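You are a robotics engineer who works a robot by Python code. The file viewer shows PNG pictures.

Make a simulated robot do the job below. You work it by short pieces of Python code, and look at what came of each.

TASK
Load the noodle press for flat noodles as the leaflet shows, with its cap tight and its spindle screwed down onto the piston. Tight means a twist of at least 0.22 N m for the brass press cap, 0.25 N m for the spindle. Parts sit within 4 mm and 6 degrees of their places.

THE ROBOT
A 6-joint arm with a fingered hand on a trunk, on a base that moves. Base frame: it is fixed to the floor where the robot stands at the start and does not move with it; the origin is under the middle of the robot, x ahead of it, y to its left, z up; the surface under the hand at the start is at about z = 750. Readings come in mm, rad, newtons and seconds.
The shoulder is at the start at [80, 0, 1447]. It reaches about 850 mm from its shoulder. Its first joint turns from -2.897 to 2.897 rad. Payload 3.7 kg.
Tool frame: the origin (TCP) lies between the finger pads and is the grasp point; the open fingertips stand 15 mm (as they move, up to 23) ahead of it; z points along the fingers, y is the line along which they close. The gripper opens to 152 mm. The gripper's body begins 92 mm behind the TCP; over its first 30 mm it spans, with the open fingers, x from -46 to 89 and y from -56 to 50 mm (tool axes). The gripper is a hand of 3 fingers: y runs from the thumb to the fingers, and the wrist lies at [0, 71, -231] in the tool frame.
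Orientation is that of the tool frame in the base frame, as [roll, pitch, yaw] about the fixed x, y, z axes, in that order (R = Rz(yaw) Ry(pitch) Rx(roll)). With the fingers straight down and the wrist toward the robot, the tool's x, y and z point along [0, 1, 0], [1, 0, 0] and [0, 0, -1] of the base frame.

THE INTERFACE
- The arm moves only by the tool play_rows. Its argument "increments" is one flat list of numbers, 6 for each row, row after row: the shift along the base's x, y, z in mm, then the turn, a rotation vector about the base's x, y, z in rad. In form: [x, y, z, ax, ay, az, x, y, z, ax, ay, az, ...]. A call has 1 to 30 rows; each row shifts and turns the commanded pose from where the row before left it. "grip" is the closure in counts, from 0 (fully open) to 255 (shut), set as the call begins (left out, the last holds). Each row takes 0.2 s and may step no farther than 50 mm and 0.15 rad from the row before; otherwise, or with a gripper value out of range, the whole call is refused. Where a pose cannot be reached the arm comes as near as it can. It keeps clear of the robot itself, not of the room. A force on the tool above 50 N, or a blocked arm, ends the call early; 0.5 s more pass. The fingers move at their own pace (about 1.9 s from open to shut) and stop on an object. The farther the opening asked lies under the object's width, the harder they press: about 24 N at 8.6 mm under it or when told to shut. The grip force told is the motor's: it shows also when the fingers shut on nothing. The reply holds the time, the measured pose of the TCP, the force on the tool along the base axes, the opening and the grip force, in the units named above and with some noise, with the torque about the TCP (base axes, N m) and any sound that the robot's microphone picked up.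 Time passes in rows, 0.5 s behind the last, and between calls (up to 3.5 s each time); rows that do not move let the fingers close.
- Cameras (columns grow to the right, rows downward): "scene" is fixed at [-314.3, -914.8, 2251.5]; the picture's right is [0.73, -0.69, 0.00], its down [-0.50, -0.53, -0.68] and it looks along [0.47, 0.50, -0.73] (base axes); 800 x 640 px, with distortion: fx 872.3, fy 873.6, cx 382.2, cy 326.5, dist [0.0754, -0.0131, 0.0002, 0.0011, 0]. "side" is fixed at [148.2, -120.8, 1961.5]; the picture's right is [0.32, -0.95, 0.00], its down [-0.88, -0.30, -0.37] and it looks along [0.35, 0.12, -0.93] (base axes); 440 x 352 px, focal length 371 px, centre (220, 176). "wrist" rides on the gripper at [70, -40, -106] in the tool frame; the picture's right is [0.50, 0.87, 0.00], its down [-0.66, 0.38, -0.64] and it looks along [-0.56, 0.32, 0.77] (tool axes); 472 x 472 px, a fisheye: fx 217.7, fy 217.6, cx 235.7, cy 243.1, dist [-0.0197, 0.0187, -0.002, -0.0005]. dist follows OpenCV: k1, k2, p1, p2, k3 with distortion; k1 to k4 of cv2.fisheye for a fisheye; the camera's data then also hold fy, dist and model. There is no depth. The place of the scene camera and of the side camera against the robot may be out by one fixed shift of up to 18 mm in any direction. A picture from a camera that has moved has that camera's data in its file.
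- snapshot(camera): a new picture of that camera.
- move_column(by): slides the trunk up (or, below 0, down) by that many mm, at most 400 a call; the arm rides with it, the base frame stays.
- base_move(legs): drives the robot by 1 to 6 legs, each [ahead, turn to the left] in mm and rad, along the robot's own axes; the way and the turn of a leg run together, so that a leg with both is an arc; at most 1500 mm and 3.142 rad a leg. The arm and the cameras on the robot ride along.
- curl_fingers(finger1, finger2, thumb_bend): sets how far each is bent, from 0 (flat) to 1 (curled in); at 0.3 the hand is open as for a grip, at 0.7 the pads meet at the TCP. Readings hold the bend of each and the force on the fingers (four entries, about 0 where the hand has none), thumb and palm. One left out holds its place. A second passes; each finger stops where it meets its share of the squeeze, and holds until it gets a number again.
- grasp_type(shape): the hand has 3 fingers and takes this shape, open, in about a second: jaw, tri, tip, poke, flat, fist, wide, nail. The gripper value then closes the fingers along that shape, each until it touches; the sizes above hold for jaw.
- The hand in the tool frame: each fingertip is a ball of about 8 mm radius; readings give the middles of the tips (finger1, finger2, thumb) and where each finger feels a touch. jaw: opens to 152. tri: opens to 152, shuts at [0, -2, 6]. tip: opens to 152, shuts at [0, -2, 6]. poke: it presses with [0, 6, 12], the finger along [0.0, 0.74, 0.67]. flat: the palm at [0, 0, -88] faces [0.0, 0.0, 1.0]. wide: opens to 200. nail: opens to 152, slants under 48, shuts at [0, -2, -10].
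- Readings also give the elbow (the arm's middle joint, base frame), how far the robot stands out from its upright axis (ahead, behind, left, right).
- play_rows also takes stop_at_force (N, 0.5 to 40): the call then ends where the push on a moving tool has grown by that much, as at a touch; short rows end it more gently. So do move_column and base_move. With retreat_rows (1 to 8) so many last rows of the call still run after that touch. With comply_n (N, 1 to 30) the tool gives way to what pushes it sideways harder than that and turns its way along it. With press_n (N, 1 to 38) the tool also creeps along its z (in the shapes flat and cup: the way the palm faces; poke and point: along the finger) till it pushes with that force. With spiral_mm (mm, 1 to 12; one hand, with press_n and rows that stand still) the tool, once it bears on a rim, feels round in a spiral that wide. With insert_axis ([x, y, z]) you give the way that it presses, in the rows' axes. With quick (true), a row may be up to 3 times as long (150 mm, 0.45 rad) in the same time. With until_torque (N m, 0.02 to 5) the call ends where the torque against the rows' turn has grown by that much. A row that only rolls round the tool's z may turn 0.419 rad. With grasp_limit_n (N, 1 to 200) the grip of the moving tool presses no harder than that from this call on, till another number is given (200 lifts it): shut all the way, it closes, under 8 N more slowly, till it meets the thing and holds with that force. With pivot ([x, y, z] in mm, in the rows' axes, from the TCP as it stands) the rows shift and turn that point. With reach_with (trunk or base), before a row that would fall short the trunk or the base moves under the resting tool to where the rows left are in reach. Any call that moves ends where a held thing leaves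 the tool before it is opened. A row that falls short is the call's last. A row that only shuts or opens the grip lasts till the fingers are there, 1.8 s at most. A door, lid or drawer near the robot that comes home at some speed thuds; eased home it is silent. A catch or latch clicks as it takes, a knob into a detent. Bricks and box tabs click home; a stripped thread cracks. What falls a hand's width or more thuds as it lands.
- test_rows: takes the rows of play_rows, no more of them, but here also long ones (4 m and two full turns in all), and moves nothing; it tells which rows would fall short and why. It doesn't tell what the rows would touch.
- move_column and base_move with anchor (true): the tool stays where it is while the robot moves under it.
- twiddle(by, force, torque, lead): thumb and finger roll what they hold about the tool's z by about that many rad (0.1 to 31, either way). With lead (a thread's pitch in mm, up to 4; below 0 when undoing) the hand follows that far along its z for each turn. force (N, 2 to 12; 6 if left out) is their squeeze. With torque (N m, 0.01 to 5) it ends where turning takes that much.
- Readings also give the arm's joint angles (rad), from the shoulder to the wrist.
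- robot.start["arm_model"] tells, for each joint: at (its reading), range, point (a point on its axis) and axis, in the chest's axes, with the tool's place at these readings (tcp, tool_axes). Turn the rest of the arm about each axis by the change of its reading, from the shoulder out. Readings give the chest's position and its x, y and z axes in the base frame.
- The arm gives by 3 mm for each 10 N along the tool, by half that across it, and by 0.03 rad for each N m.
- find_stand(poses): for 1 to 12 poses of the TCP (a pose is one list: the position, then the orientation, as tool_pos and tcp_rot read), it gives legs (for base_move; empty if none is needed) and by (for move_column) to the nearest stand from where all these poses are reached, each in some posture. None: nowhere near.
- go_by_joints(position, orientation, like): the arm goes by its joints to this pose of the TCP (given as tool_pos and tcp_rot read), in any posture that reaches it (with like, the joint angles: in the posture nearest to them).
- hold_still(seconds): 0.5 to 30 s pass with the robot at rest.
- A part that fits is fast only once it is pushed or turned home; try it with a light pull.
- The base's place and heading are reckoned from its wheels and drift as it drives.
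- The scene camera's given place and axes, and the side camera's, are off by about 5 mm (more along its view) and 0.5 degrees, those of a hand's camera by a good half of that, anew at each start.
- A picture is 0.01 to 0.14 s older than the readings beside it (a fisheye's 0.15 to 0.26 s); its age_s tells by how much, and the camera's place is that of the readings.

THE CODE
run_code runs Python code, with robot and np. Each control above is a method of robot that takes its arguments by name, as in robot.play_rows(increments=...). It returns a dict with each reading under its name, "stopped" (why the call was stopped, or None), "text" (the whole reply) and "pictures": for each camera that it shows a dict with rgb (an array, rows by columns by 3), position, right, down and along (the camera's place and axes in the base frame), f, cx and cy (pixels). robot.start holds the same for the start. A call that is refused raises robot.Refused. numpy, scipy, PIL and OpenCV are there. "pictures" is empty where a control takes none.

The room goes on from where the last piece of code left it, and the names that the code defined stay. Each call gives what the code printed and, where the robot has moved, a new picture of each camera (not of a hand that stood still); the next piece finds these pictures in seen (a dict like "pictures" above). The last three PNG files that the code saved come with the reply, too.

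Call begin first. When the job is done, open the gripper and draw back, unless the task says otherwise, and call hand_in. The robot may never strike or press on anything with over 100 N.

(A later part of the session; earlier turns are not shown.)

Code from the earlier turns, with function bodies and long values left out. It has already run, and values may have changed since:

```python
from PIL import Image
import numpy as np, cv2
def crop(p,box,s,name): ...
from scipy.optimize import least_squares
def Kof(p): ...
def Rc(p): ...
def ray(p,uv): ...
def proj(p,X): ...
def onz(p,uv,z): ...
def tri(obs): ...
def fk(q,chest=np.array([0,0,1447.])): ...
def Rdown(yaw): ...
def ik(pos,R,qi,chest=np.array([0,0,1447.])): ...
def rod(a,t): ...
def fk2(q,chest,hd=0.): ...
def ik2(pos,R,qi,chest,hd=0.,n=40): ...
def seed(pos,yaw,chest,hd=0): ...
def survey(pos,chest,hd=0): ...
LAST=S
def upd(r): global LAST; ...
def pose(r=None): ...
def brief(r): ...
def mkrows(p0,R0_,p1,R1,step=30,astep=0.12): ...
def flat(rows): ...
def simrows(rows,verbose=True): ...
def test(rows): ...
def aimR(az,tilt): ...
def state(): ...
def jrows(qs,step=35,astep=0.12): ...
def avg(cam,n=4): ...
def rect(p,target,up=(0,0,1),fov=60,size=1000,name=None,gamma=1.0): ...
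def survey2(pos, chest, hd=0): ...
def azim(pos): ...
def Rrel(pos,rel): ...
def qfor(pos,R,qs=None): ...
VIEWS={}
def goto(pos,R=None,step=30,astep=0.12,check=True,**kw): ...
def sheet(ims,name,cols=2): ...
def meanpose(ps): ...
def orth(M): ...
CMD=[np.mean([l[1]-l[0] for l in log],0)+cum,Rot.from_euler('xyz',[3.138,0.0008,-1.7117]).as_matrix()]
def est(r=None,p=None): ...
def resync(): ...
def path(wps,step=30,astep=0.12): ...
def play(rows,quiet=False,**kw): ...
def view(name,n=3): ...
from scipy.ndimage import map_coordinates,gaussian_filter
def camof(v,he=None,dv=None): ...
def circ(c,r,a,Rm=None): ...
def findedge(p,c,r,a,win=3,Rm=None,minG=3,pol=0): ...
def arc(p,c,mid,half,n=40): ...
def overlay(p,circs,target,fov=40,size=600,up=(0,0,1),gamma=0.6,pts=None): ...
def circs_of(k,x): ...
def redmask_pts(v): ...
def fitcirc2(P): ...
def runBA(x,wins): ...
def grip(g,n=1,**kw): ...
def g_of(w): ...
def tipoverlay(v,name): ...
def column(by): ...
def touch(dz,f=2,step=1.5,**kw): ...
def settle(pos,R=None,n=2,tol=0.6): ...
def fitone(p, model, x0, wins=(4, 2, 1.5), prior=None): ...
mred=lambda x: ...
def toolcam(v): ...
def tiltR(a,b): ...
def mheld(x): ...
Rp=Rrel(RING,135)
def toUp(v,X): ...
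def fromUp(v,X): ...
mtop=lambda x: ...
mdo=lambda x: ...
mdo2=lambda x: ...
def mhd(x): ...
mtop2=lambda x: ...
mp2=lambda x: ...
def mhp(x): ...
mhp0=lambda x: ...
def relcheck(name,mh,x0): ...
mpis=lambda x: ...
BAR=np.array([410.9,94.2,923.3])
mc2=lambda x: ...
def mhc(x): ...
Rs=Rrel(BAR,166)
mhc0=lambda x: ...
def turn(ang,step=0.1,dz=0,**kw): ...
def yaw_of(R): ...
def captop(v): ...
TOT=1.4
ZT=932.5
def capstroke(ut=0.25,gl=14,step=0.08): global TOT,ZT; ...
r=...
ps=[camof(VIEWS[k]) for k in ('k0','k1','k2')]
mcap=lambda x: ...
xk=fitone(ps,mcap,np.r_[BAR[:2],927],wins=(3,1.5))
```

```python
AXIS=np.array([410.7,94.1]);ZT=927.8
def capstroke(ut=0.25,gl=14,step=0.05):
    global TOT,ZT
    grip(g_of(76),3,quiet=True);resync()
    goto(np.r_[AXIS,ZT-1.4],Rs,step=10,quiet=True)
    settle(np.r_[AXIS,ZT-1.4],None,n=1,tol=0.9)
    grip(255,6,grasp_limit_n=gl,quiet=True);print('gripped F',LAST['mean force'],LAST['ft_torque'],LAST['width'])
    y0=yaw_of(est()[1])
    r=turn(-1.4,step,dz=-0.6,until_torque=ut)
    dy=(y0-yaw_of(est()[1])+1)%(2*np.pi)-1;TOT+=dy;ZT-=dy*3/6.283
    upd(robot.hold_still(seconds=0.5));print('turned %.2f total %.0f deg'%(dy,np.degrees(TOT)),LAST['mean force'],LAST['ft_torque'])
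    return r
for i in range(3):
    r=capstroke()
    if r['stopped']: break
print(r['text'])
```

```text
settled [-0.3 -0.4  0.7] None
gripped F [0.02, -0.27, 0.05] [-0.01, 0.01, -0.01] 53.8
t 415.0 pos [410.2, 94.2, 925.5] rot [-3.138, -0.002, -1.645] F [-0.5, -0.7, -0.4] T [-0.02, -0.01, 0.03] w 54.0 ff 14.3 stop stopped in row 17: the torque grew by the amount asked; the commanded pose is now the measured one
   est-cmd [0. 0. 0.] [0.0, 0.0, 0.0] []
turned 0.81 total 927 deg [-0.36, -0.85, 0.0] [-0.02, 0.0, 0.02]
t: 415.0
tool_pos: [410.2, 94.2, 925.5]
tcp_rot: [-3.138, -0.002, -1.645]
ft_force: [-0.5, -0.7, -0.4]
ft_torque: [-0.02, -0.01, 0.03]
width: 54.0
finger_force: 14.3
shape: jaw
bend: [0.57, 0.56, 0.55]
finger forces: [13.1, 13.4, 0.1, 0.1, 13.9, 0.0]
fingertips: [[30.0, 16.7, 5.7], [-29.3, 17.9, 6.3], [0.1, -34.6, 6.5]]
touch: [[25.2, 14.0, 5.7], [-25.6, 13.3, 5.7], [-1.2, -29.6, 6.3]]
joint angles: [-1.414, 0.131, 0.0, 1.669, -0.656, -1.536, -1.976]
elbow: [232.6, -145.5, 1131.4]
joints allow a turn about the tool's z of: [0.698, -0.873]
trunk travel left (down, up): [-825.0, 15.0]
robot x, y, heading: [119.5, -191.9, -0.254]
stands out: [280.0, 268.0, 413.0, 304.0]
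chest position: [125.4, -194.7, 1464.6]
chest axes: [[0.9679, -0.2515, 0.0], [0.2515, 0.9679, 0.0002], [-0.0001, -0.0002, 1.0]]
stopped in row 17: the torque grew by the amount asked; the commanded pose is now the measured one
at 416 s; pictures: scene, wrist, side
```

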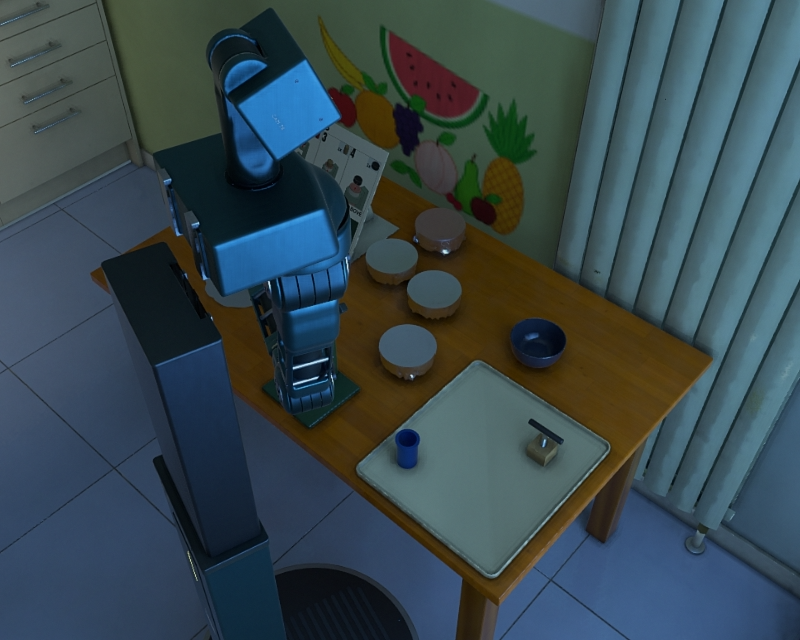

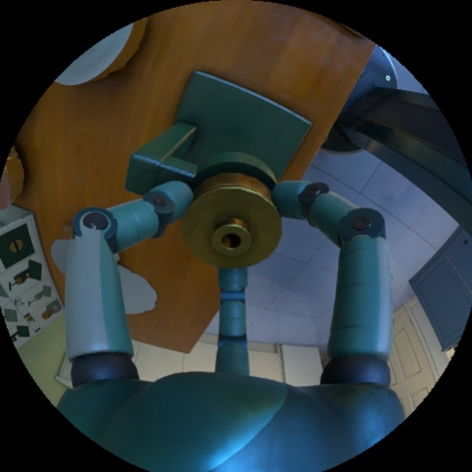

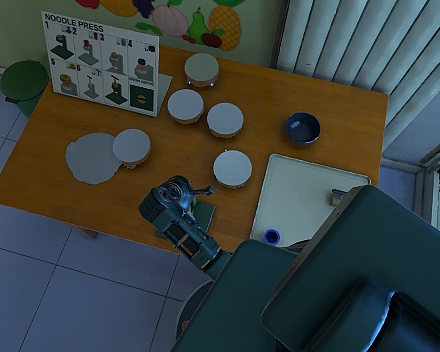

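```python
v0=view('k3')
def torq(n=3):
    return np.mean([upd(robot.hold_still(seconds=0.5))['ft_torque'][2] for _ in range(n)])
for i in range(14):
    r=play([[0,0,0,0,0,-0.012],[0]*6],quiet=True)
    t1=r['ft_torque'][2];t2=torq(2)
    print(i,'yaw %.3f'%yaw_of(est()[1]),t1,round(t2,3),LAST['mean force'],r['stopped'],[l for l in r['text'].split('\n') if 'sound' in l])
    if (t1+2*t2)/3>0.33: break
v1=view('k4')
```

```text
0 yaw -1.657 0.17 0.21 [-0.51, -0.46, -0.02] None []
1 yaw -1.667 0.29 0.26 [-0.26, -0.09, 0.24] None []
2 yaw -1.677 0.28 0.285 [0.11, -0.62, 0.2] None []
3 yaw -1.689 0.32 0.3 [-0.14, -0.43, 0.56] None []
4 yaw -1.696 0.32 0.3 [-0.08, 0.3, 0.35] None []
5 yaw -1.712 0.33 0.335 [-0.01, -0.18, 0.39] None []
at 428 s; pictures: scene, wrist, side
```

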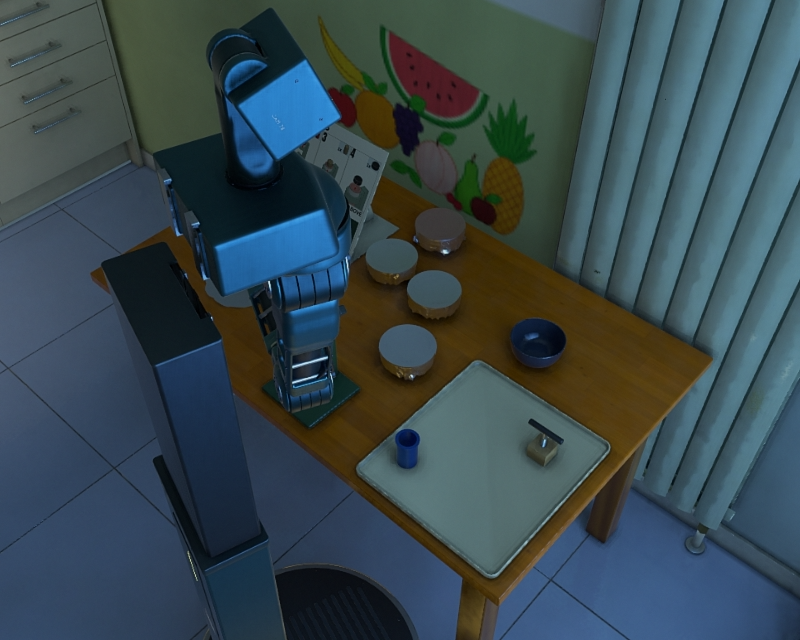

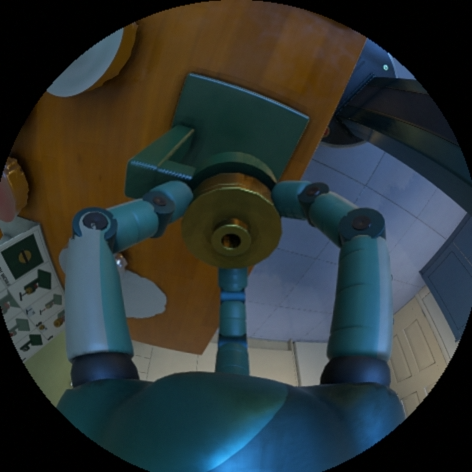

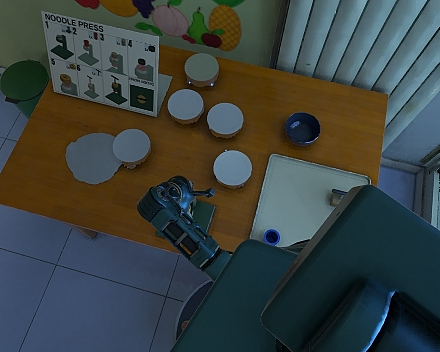

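```python
def ortho(p,c,z,half=110,res=0.35,gamma=0.6):
    n=int(2*half/res);u,v=np.meshgrid(np.arange(n),np.arange(n))
    X=np.stack([c[0]+half-v*res,c[1]+half-u*res,np.full(u.shape,z)],-1)
    uv=proj(p,X.reshape(-1,3)).reshape(n,n,2).astype(np.float32)
    im=cv2.remap(p['rgb'],uv[...,0],uv[...,1],cv2.INTER_CUBIC);return (255*(im/255.)**gamma).astype(np.uint8)
ims=[ortho(camof(VIEWS[k]),(420,94),760,res=0.42) for k in ('g4','k3','k4')]
for im in ims:
    for t in range(0,im.shape[0],50): im[t,::4]=255;im[::4,t]=255
sheet(ims,'a.png',3)
sheet([rect(toolcam(VIEWS[k]),(0,0,-5),fov=42,size=750,gamma=0.6)['rgb'] for k in ('k3','k4')],'b.png')
```

```text
at 428 s; pictures: a.png, b.png
```

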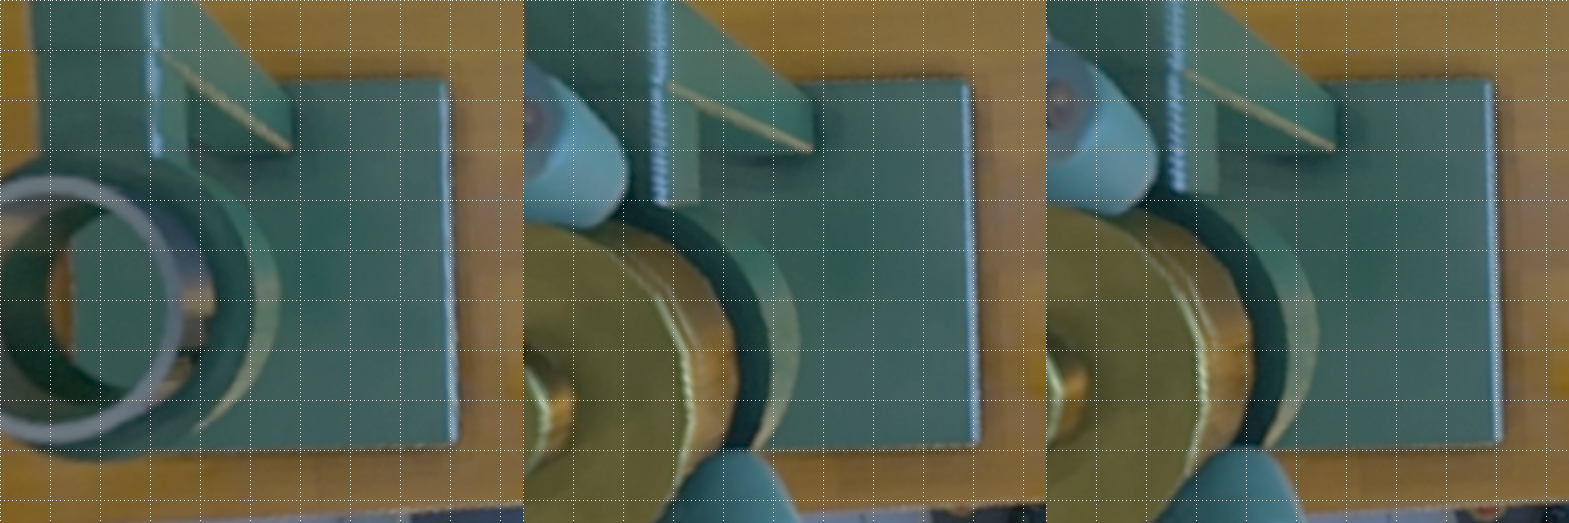

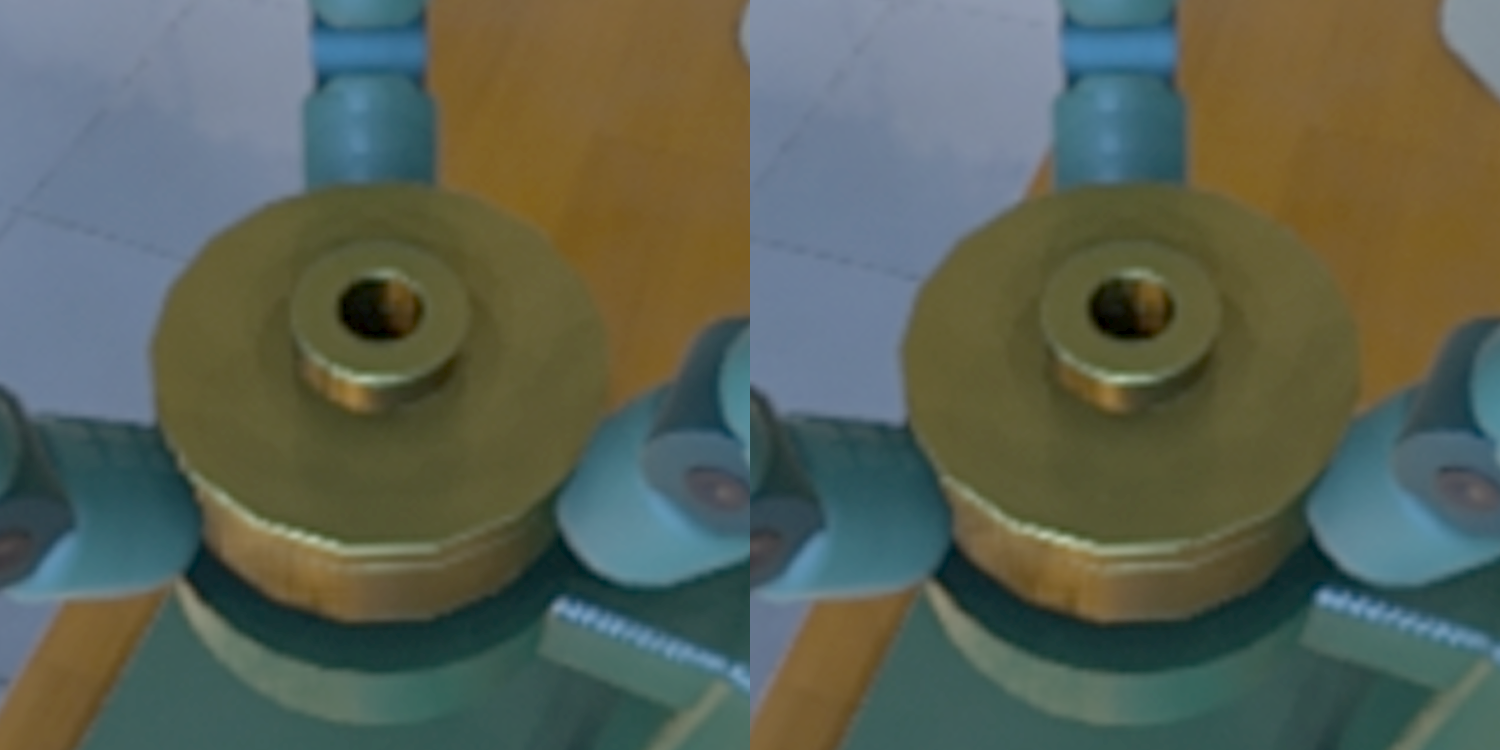

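```python
r=play([[0,0,0,0,0,-0.012],[0]*6],quiet=True);print('cap torque',torq(4),r['stopped'])
grip(g_of(80),3);print(torq(3));resync()
goto(np.r_[AXIS,965],Rp,step=10,quiet=True);view('k5')
goto(np.r_[AXIS,1000],Rp,quiet=True)
goto((600,-130,1000),Rrel((600,-130,0),135),quiet=True)
SP=np.array([649.8,-372.8,834.])
goto((630,-330,1010),Rrel(SP,135),quiet=True)
column(-125);resync()
goto(SP+[0,0,45],Rrel(SP,165));view('s0')
goto(SP+[0,0,45],Rrel(SP,125));view('s1')
goto(SP+[0,0,45],Rrel(SP,85));view('s2')
RV={k:rect(camof(VIEWS[k]),SP-[0,0,15],fov=42,size=750,gamma=0.6) for k in ('s0','s1','s2')}
sheet([RV[k]['rgb'] for k in RV],'a.png',2)
```

```text
cap torque 0.3425 None
t 432.8 pos [411.3, 94.2, 924.8] rot [-3.139, -0.002, -1.73] F [0.3, 0.2, 0.0] T [0.03, 0.03, 0.01] w 78.8 ff 0.1 stop None
   est-cmd [ 0.6  0.  -0.3] [0.0015, 0.0017, -0.0026] []
-0.006666666666666665
t 443.3 pos [631.6, -329.7, 886.9] rot [-3.137, -0.002, -2.699] F [-0.2, 1.0, -0.7] T [0.02, 0.03, 0.02] w 78.9 ff 0.1 stop None
   chest [125.3, -193.9, 1339.6] est-cmd [1.5 0.1 2. ]
t 444.7 pos [651.5, -373.8, 878.6] rot [3.134, 0.003, -2.173] F [0.5, -0.3, 0.1] T [-0.01, 0.0, -0.01] w 78.9 ff 0.1 stop None
   est-cmd [ 1.3 -0.6 -0.3] [0.007, 0.005, 0.0015] []
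t 446.8 pos [650.4, -373.4, 877.7] rot [3.139, -0.002, -2.873] F [0.0, 0.7, 0.6] T [-0.02, 0.0, -0.02] w 78.9 ff 0.1 stop None
   est-cmd [ 0.2 -0.5 -1.3] [0.0019, 0.0026, -0.0011] []
t 448.9 pos [649.1, -373.2, 879.4] rot [3.138, 0.002, 2.71] F [-0.6, -0.2, -0.3] T [0.02, -0.01, 0.0] w 78.9 ff 0.1 stop None
   est-cmd [-0.8 -0.3 -0.3] [0.0026, -0.0034, -0.0021] []
at 449 s; pictures: scene, wrist, side, a.png
```

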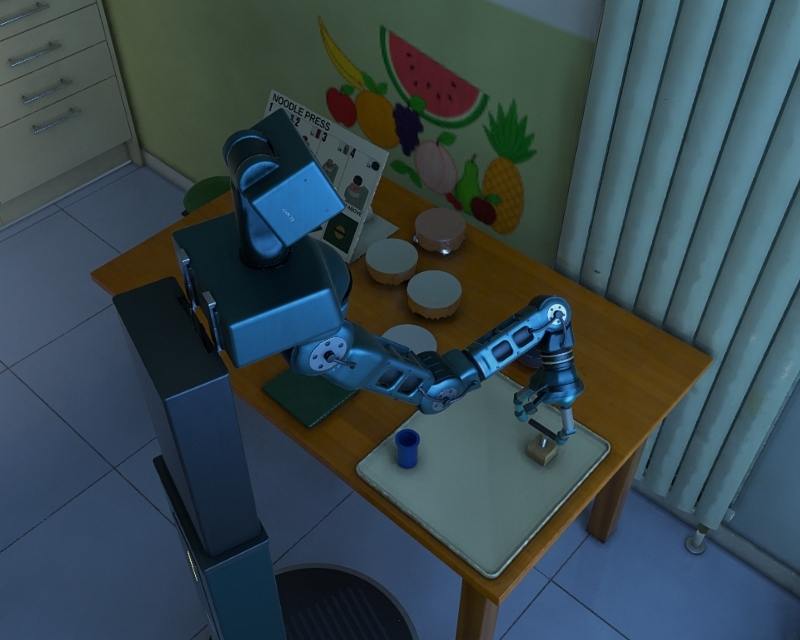

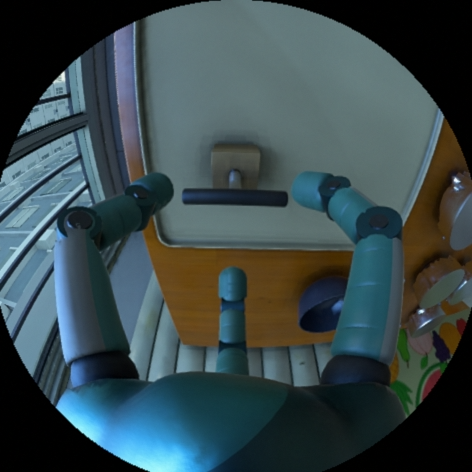

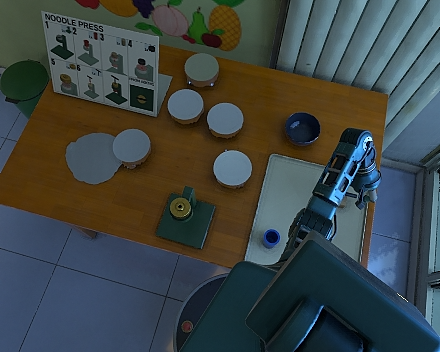

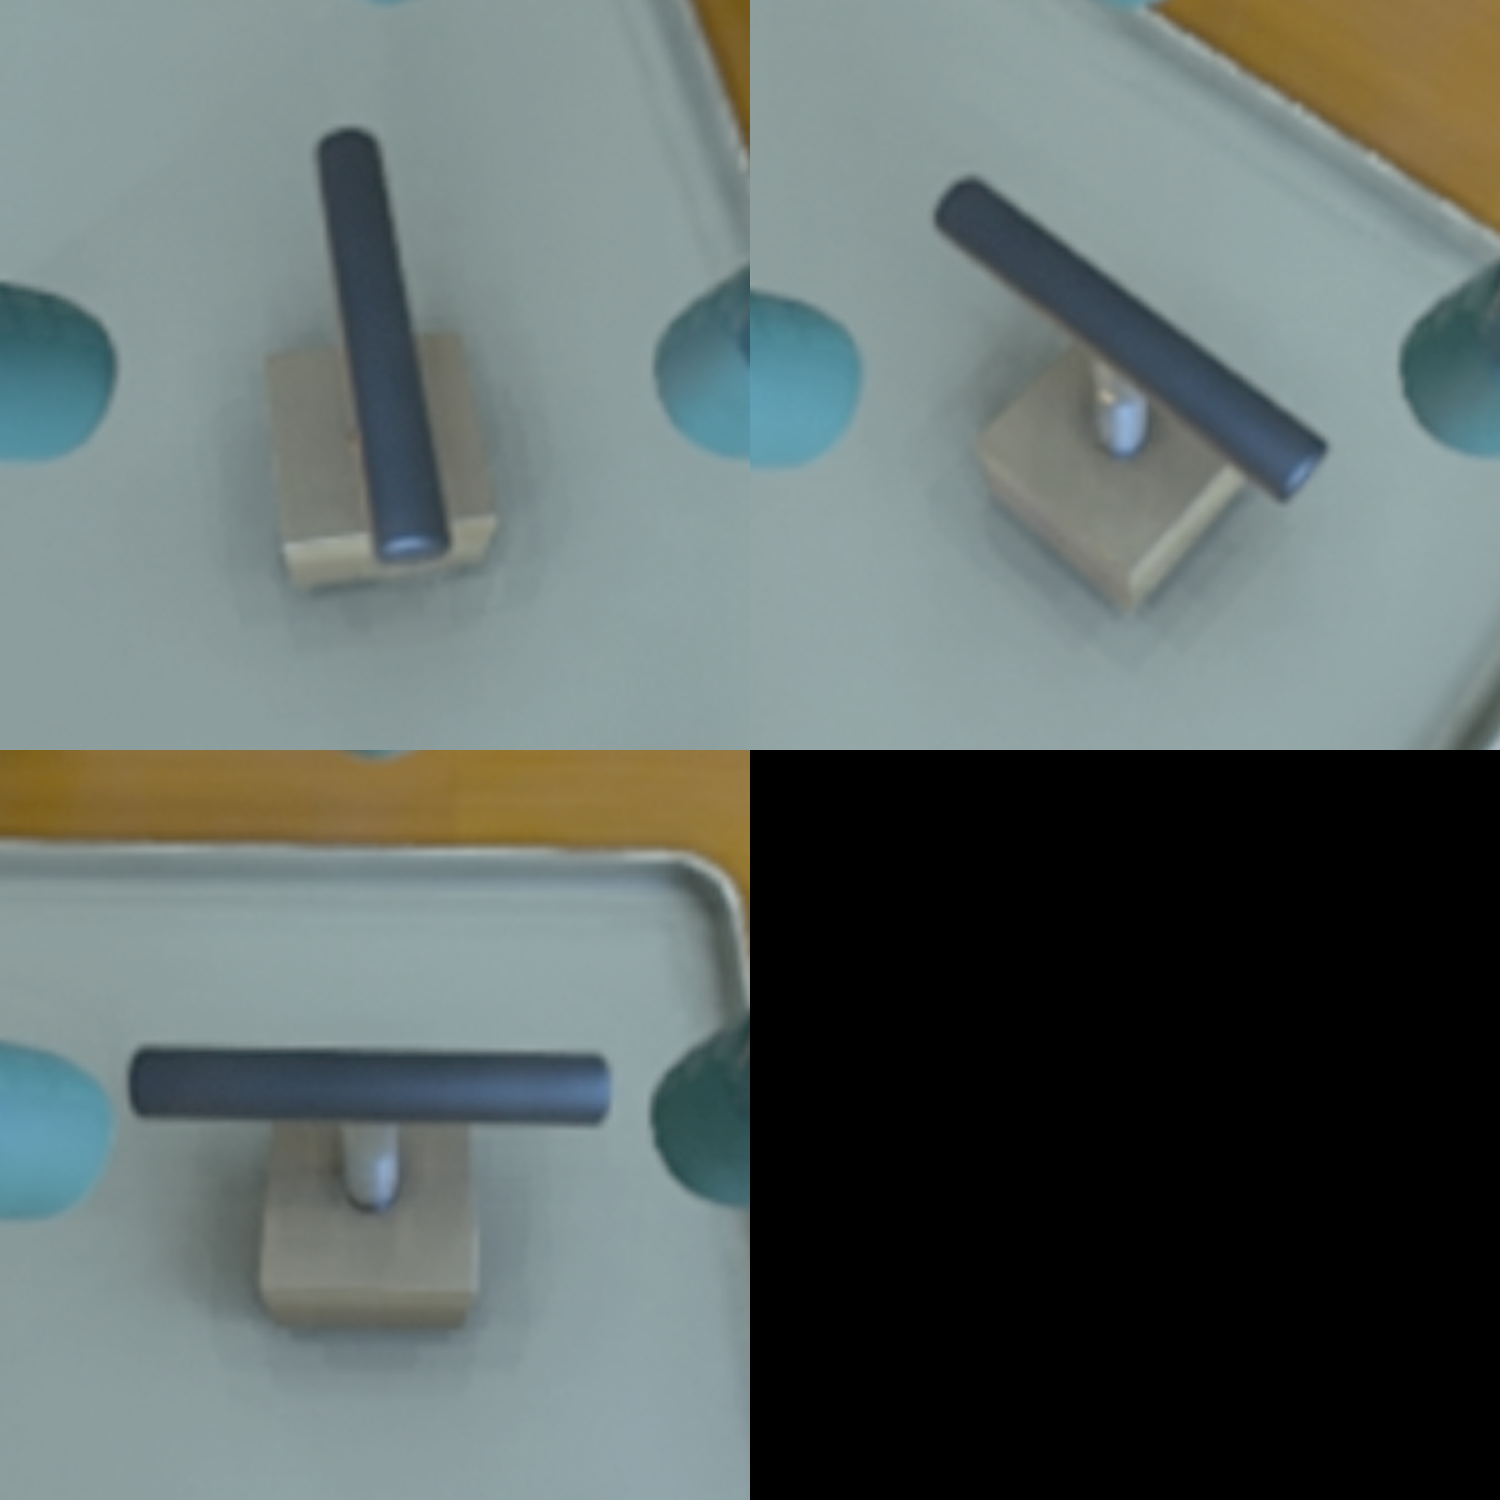

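```python
def sil(p,c,a,r,ss,side):
    A=np.array(c)+np.outer(ss,a);d=A-p['position'];n=np.cross(a,d);n/=np.linalg.norm(n,axis=1)[:,None]
    return A+side*r*n
def edges_at(p,uv,n,win,minG=4):
    s=np.arange(-win-0.5,win+0.51,0.125);Q=uv[:,None]+s[None,:,None]*n[:,None];im=p['rgb'].astype(float)
    pr=np.stack([map_coordinates(gaussian_filter(im[...,k],0.5),[Q[...,1],Q[...,0]],order=3) for k in range(3)],-1)
    g=np.linalg.norm(pr[:,8:]-pr[:,:-8],axis=-1);s2=s[4:-4];i=(g*np.exp(-0.5*(s2/(1.2*win))**2)).argmax(1);G=g[np.arange(len(uv)),i]
    ok=(i>0)&(i<len(s2)-1)&(G>minG);return ok,uv+s2[i][:,None]*n
def fitcyl(ps,model,x0,prior,wins=(3,2,1.5)):
    # model(x)-> list of (c,a,r,ss)
    x=np.array(x0,float)
    for win in wins:
        OB=[]
        for p in ps:
            for ci,(c,a,r,ss) in enumerate(model(x)):
                for side in (1,-1):
                    uv=proj(p,sil(p,c,a,r,ss,side));tg=proj(p,sil(p,c,a,r,ss+0.1,side))-uv;tg/=np.linalg.norm(tg,axis=1)[:,None]
                    n=np.stack([tg[:,1],-tg[:,0]],1);ok,e=edges_at(p,uv,n,win);OB.append((p,ci,side,ok,e,n))
        def f(x):
            M=model(x);res=[(x-np.array(x0))/np.array(prior)]
            for p,ci,side,ok,e,n in OB:
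                d=(((proj(p,sil(p,*M[ci],side))-e)*n).sum(1)/0.5)[ok];res.append(np.sign(d)*np.sqrt(np.log1p(d**2)))
            return np.concatenate(res)
        s=least_squares(f,x);x=s.x
    return x,np.sqrt(np.mean(s.fun**2)),len(s.fun)
def cyloverlay(p,cyls,target,fov=42,size=600,circs=(),gamma=0.6):
    im=overlay(p,circs,target,fov=fov,size=size,gamma=gamma);v=rect(p,target,fov=fov,size=8);v=dict(v,f=size/2/np.tan(np.radians(fov)/2),cx=size/2,cy=size/2)
    for c,a,r,ss in cyls:
        for side in (1,-1):
            for u in proj(v,sil(p,c,a,r,ss,side)): cv2.circle(im,tuple(np.round(u).astype(int).tolist()),1,(255,60,60),-1)
    return im
E1=tri([(RV['s0'],(348,147)),(RV['s1'],(204,196)),(RV['s2'],(134,333))]);E2=tri([(RV['s0'],(413,552)),(RV['s1'],(555,474)),(RV['s2'],(606,340))]);print(E1,E2,np.linalg.norm(E1[0]-E2[0]))
ps=[camof(VIEWS[k]) for k in ('s0','s1','s2')]
c0=(E1[0]+E2[0])/2;d0=E1[0]-E2[0]
mbar=lambda x:[(x[:3],np.array([np.cos(x[3])*np.cos(x[4]),np.sin(x[3])*np.cos(x[4]),np.sin(x[4])]),x[5],np.linspace(-36,36,25))]
xb=fitcyl(ps,mbar,np.r_[c0,np.arctan2(d0[1],d0[0]),0,6],[3,0.1,3,0.1,0.1,1]);print(np.round(xb[0],3).tolist(),xb[1:])
print('shaft foot',tri([(RV['s1'],(372,432)),(RV['s2'],(371,435))]),[tri([(RV['s0'],a),(RV['s1'],b),(RV['s2'],c)])[0] for a,b,c in [((285,543),(377,572),(477,538))]])
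sheet([cyloverlay(p,mbar(xb[0]),SP-[0,0,15],size=520,circs=[((c0[0],c0[1],787),5)]) for p in ps],'a.png',3)
```

```text
(array([ 648. , -331.1,  833.5]), [array([-0.5, -2.8]), array([2.1, 5.8]), array([-2.4, -3.2])]) (array([ 652. , -411.1,  835.4]), [array([-3.,  1.]), array([2.5, 1.9]), array([-3.4, -2.7])]) 80.10791071365864
[650.335, -371.099, 833.408, 1.634, -0.002, 6.118] (np.float64(0.4061260626971116), 155)
shaft foot (array([ 649.7, -372. ,  790. ]), [array([-0.,  0.]), array([-0., -0.])]) [array([ 629.5, -394.4,  790. ])]
at 449 s; pictures: a.png
```

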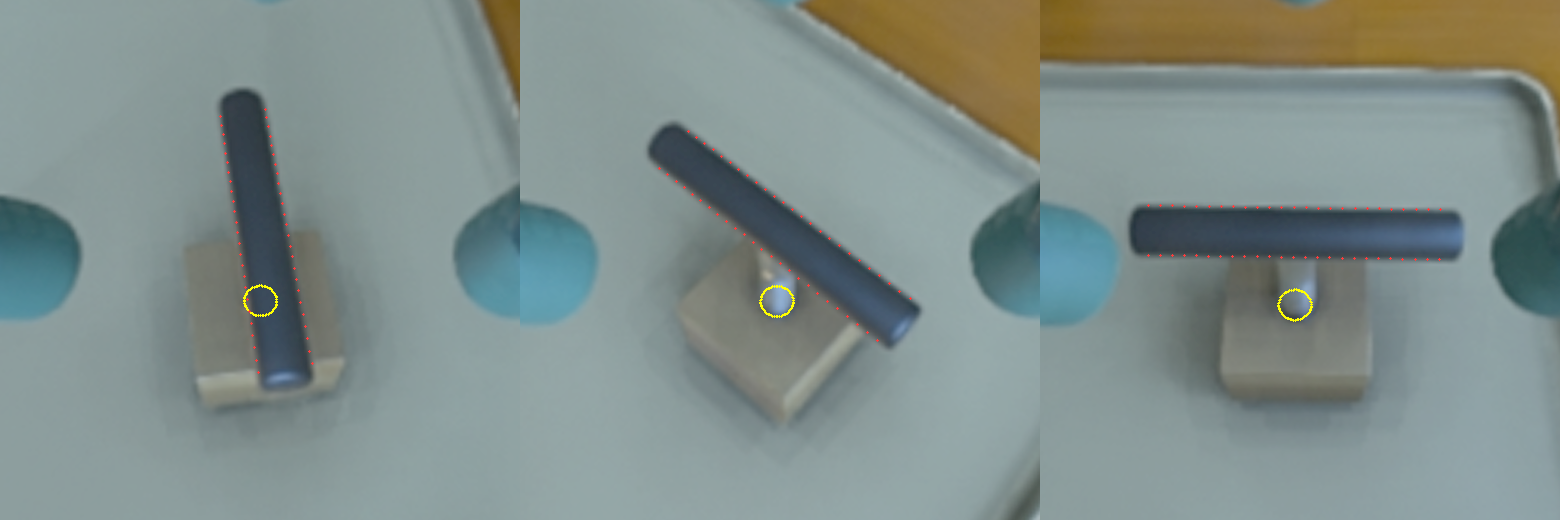

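```python
SP=np.array([650.3,-371.5,833.4]);ang=xb[0][3]
Rg=Rdown(ang+np.radians(120))
uu=np.array([np.cos(ang+np.pi/2),np.sin(ang+np.pi/2),0])
tg=SP-6.2*uu+[0,0,6]
goto(tg+[0,0,40],Rg,grip=g_of(54),quiet=True)
goto(tg+[0,0,22],Rg,step=9,quiet=True)
v=view('s3');xx=fitcyl([camof(v)],mbar,xb[0],[3,0.01,0.3,0.1,0.01,0.1]);print(np.round(xx[0],3).tolist(),xx[1:])
assert abs(xx[0][0]-SP[0])<2.5 and xx[1]<0.8
goto(CMD[0]+(tg-v['tool'][0]),Rg,step=4,stop_at_force=2.5)
settle(tg,None,n=1,tol=0.9)
r=grip(g_of(34),2,quiet=True)
v=view('s4');xx=fitcyl([camof(v)],mbar,xb[0],[3,0.01,0.3,0.1,0.01,0.1]);print(np.round(xx[0],3).tolist(),xx[1:],LAST['finger forces'],LAST['fingertips'])
Image.fromarray(cyloverlay(camof(v),mbar(xb[0]),SP-[0,0,10],fov=60,size=850)).save('a.png')
```

```text
[650.295, -371.099, 833.468, 1.632, -0.004, 6.254] (np.float64(0.3331198220925082), 56)
t 454.5 pos [656.1, -372.4, 840.0] rot [3.134, 0.005, -2.558] F [-0.3, -0.4, -0.6] T [0.01, -0.04, -0.01] w 54.0 ff 0.0 stop None
   est-cmd [-0.2 -0.7 -0.7] [0.0082, 0.0, -0.0025] []
settled [0.  0.2 0.3] None
[649.625, -371.099, 833.432, 1.637, 0.001, 6.168] (np.float64(0.38540948513384515), 56) [0.1, 0.0, 0.0, 0.1, 0.0, 0.1] [[22.0, 13.2, 5.2], [-21.9, 12.9, 5.3], [-0.4, -24.4, 6.2]]
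at 457 s; pictures: scene, wrist, side, a.png
```

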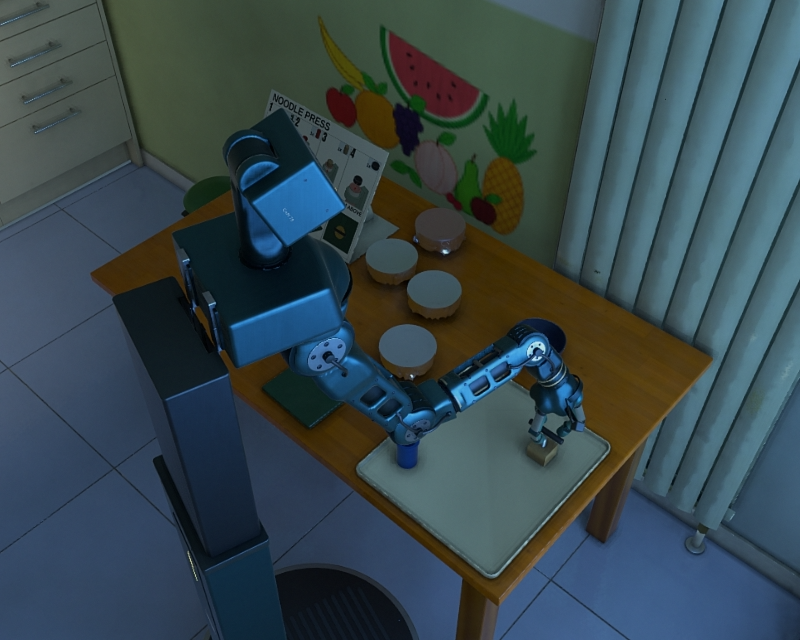

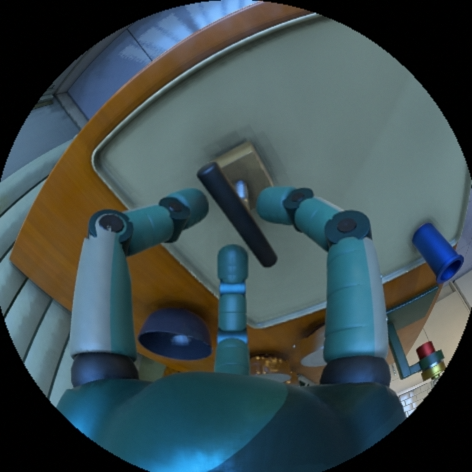

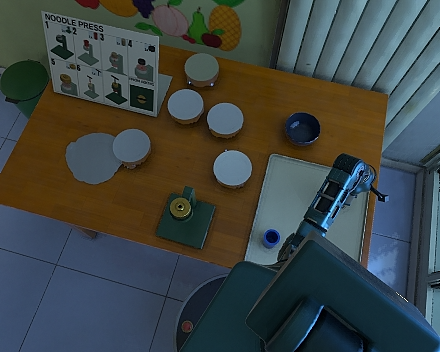

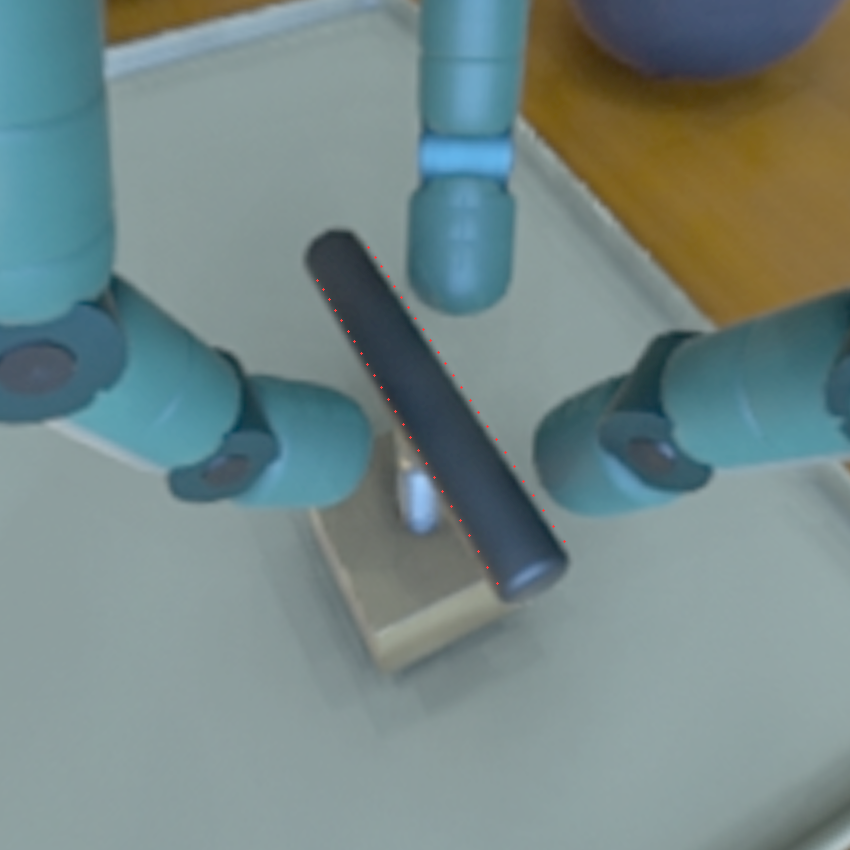

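```python
r=grip(255,8,grasp_limit_n=6);print(r['finger forces'],r['fingertips'],r.get('touch'),r.get('mean force'))
r=grip(255,5,grasp_limit_n=14);print(r['finger forces'],r['fingertips'],r.get('touch'),r.get('mean force'))
v=view('s5')
mbar2=lambda x:[mbar(x)[0][:3]+(np.r_[np.linspace(-37,-26,8),np.linspace(-8,8,6),np.linspace(26,37,8)],)]
xx=fitcyl([camof(v)],mbar2,xb[0],[3,0.01,0.5,0.1,0.03,0.1]);print(np.round(xx[0],3).tolist(),xx[1:])
Image.fromarray(cyloverlay(camof(v),mbar(xb[0])+[(SP,np.array([0,0,-1.]),5,np.linspace(20,43,8))],SP-[0,0,10],fov=50,size=850)).save('a.png')
```

```text
t 459.1 pos [655.8, -371.8, 840.1] rot [3.134, 0.005, -2.558] F [0.9, 0.0, -0.9] T [0.01, 0.02, 0.01] w 14.4 ff 5.9 stop None
   est-cmd [-0.6 -0.8 -1. ] [0.0082, 0.0009, -0.0024] []
[6.9, 4.3, 0.0, 0.0, 2.8, 0.0] [[16.9, 10.4, 5.8], [-10.3, 5.3, 5.1], [0.1, -12.2, 5.1]] [[11.2, 7.1, 5.2], [-3.7, 8.7, 3.5], [6.3, -9.4, 3.9]] [-0.02, 0.18, 0.22]
t 460.2 pos [655.6, -371.9, 840.1] rot [3.133, 0.003, -2.558] F [-0.7, -0.5, 0.5] T [-0.03, 0.09, 0.01] w 13.7 ff 13.6 stop None
   est-cmd [-0.8 -0.9 -0.8] [0.0079, 0.0029, -0.0021] []
[15.5, 9.1, 0.0, 0.1, 7.8, 0.1] [[16.9, 10.4, 5.8], [-6.1, 3.9, 4.4], [0.1, -9.0, 2.9]] [[12.2, 7.3, 4.6], [-2.5, 7.1, 2.9], [4.1, -5.5, 3.0]] [-0.58, -0.06, 0.15]
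[650.091, -371.099, 833.498, 1.638, 0.022, 6.183] (np.float64(0.5649221596417192), 50)
at 461 s; pictures: scene, wrist, side, a.png
```

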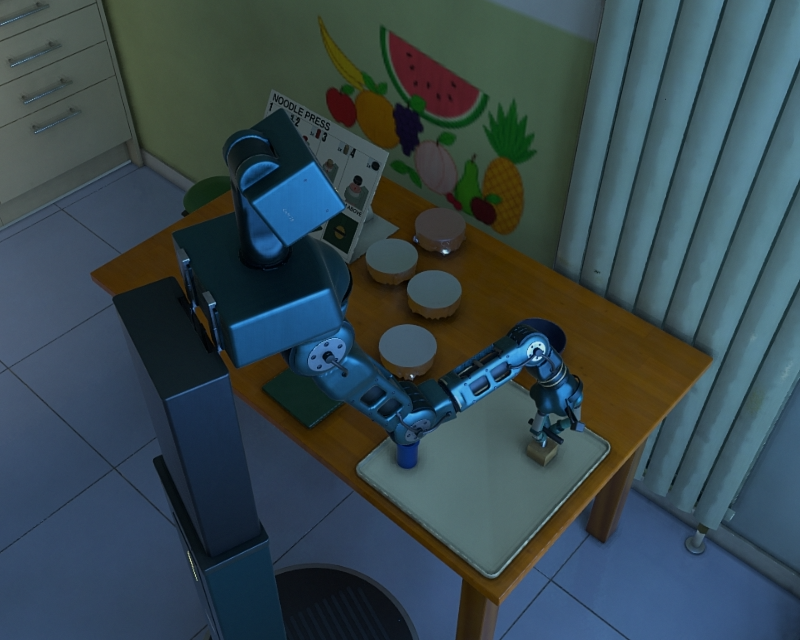

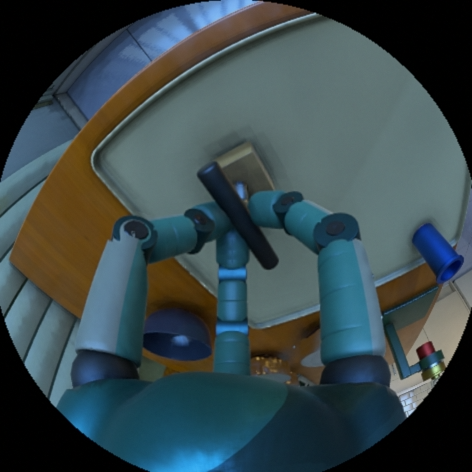

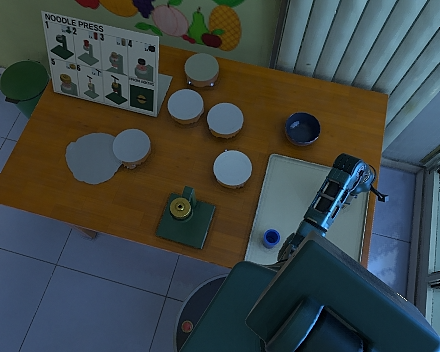

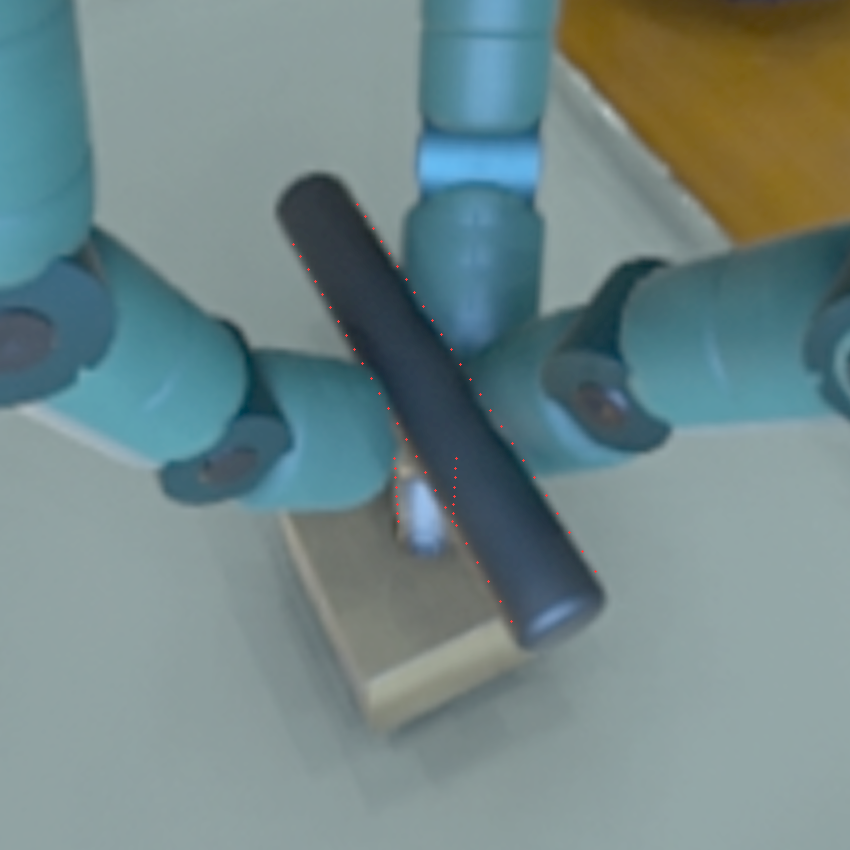

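```python
r=touch(12,3,1.0);v=view('s6');print(LAST['mean force'],LAST['fingertips'])
if not r['stopped']:
    r=touch(38,3,2.0);v=view('s7');print(LAST['mean force'],LAST['fingertips'],LAST['finger forces'])
sheet([rect(toolcam(VIEWS[k]),(5,-3,-35),fov=45,size=750,gamma=0.6)['rgb'] for k in ('s6','s7') if k in VIEWS],'a.png')
```

```text
t 463.5 pos [656.3, -371.2, 851.8] rot [3.134, 0.005, -2.558] F [-1.6, 1.0, -1.6] T [-0.01, 0.04, 0.01] w 13.7 ff 13.7 stop None
   est-cmd [-0.8 -0.2 -1. ] [0.0086, 0.0012, -0.0012] []
[-0.91, -0.1, -0.73] [[16.9, 10.4, 5.8], [-6.1, 3.9, 4.4], [0.1, -9.0, 2.9]]
t 468.1 pos [657.2, -370.5, 888.5] rot [3.134, 0.005, -2.558] F [0.1, 0.1, -0.3] T [0.01, -0.02, 0.0] w 14.0 ff 13.8 stop None
   est-cmd [-0.2  0.1 -1.9] [0.0089, 0.0007, -0.0022] []
[-0.18, -0.12, -0.68] [[16.9, 10.4, 5.8], [-7.6, 3.7, 2.7], [-0.1, -7.9, 4.1]] [15.2, 10.1, 0.1, 0.0, 8.1, 0.0]
at 469 s; pictures: scene, wrist, side, a.png
```

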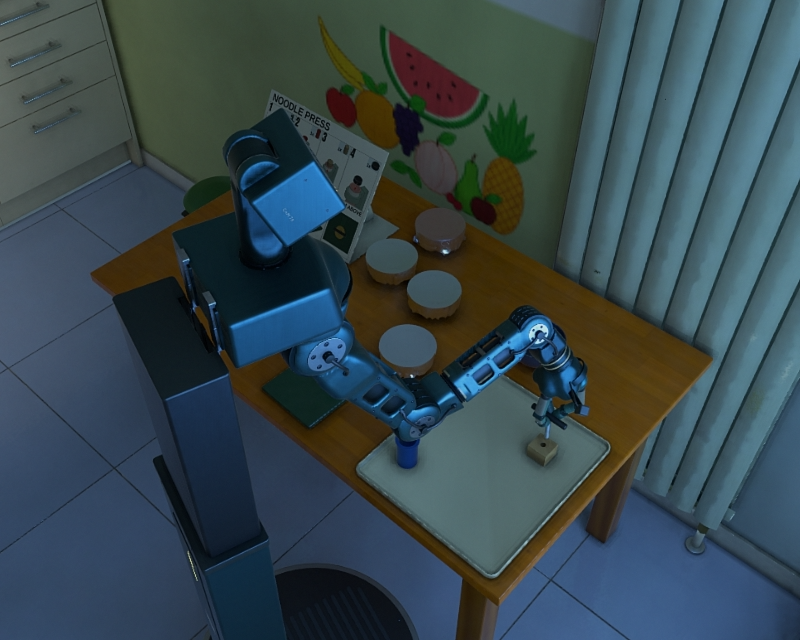

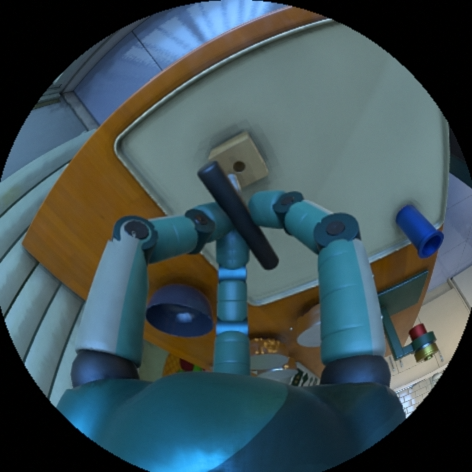

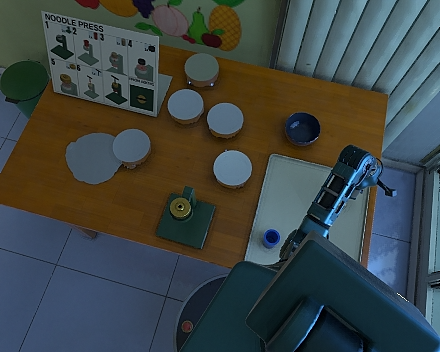

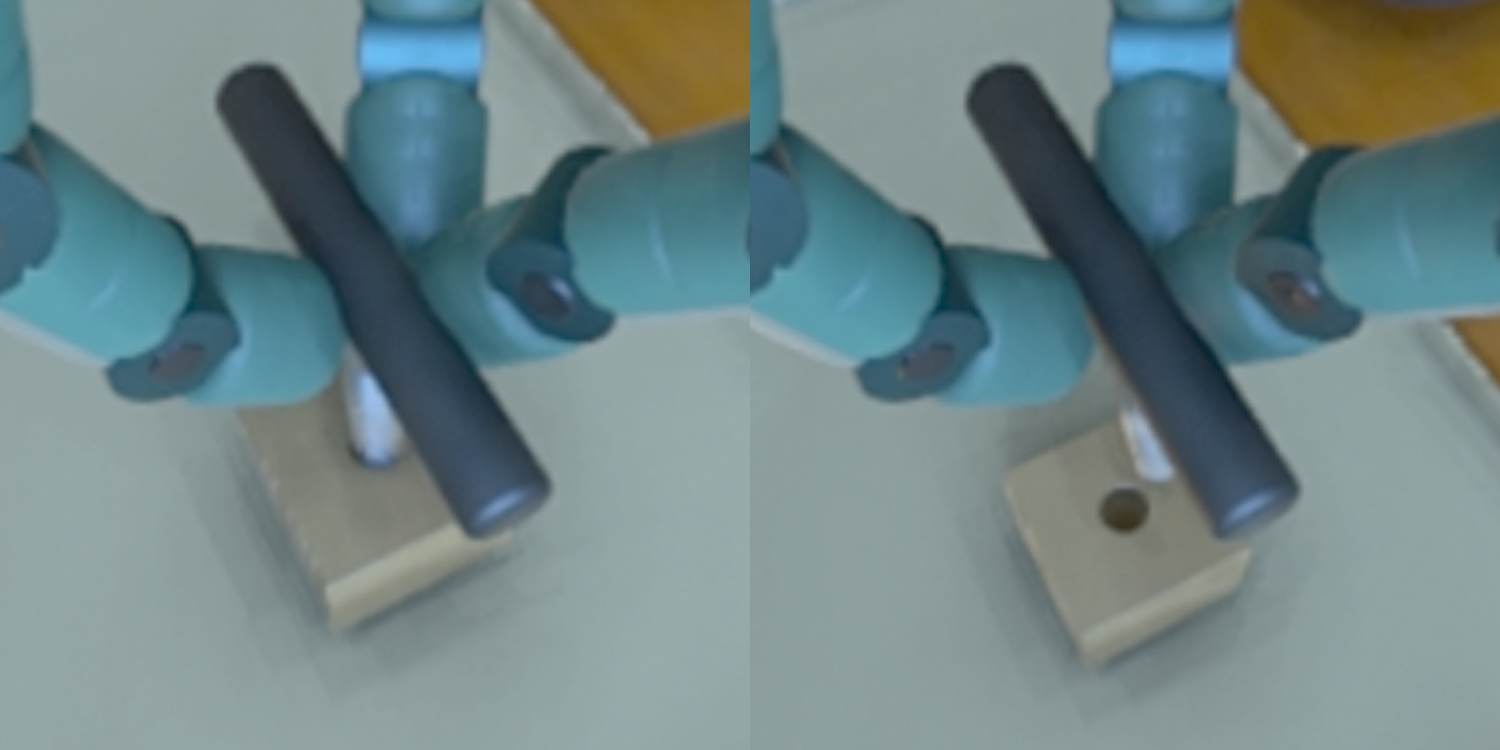

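```python
def spin(x):
    c=np.array(x[:3]);a=np.array([np.cos(x[3])*np.cos(x[4]),np.sin(x[3])*np.cos(x[4]),np.sin(x[4])])
    n=np.array([-np.sin(x[3]),np.cos(x[3]),0]);dn=np.cross(n,a);dn*=-np.sign(dn[2])
    return c,a,np.cos(x[5])*dn+np.sin(x[5])*n
def barends(v):
    # dark mask extremes along the bar, in the rectified hand view
    return None
v=view('s8',6);p=toolcam(v)
Z=rect(p,(5,-3,-45),fov=26,size=900,gamma=0.7,name='b.png')
s1=avg('scene',6);u=proj(s1,v['tool'][0]-[0,0,35]);crop(s1,(int(u[0]-40),int(u[1]-40),int(u[0]+40),int(u[1]+40)),10,'c.png')
v5=VIEWS['s5'];c5=toUp(v5,SP);a5=toUp(v5,SP+[np.cos(ang),np.sin(ang),0])-c5;print(c5,np.arctan2(a5[1],a5[0]),a5[2])
mb=lambda x:[spin(x)[:2]+(6.15,np.r_[np.linspace(-37,-20,10),np.linspace(20,37,10)])]
x5=np.r_[c5,np.arctan2(a5[1],a5[0]),a5[2],0]
xs=fitcyl([p],mb,x5,[0.5,0.5,0.7,0.1,0.03,0.01]);print(np.round(xs[0],3).tolist(),xs[1:])
Image.fromarray(cyloverlay(p,mb(xs[0])+[(spin(xs[0])[0],spin(np.r_[xs[0][:5],t])[2],4.5,np.linspace(20,80,7)) for t in (0,)],(5,-3,-30),fov=45,size=900)).save('a.png')
```

```text
[ 5.6 -3.4 -6. ] -2.092646716530608 -0.007324656210016656
[6.277, -3.759, -5.185, -2.1, -0.004, 0.0] (np.float64(0.5496896318970544), 46)
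at 469 s; pictures: scene, wrist, side, b.png, c.png, a.png
```

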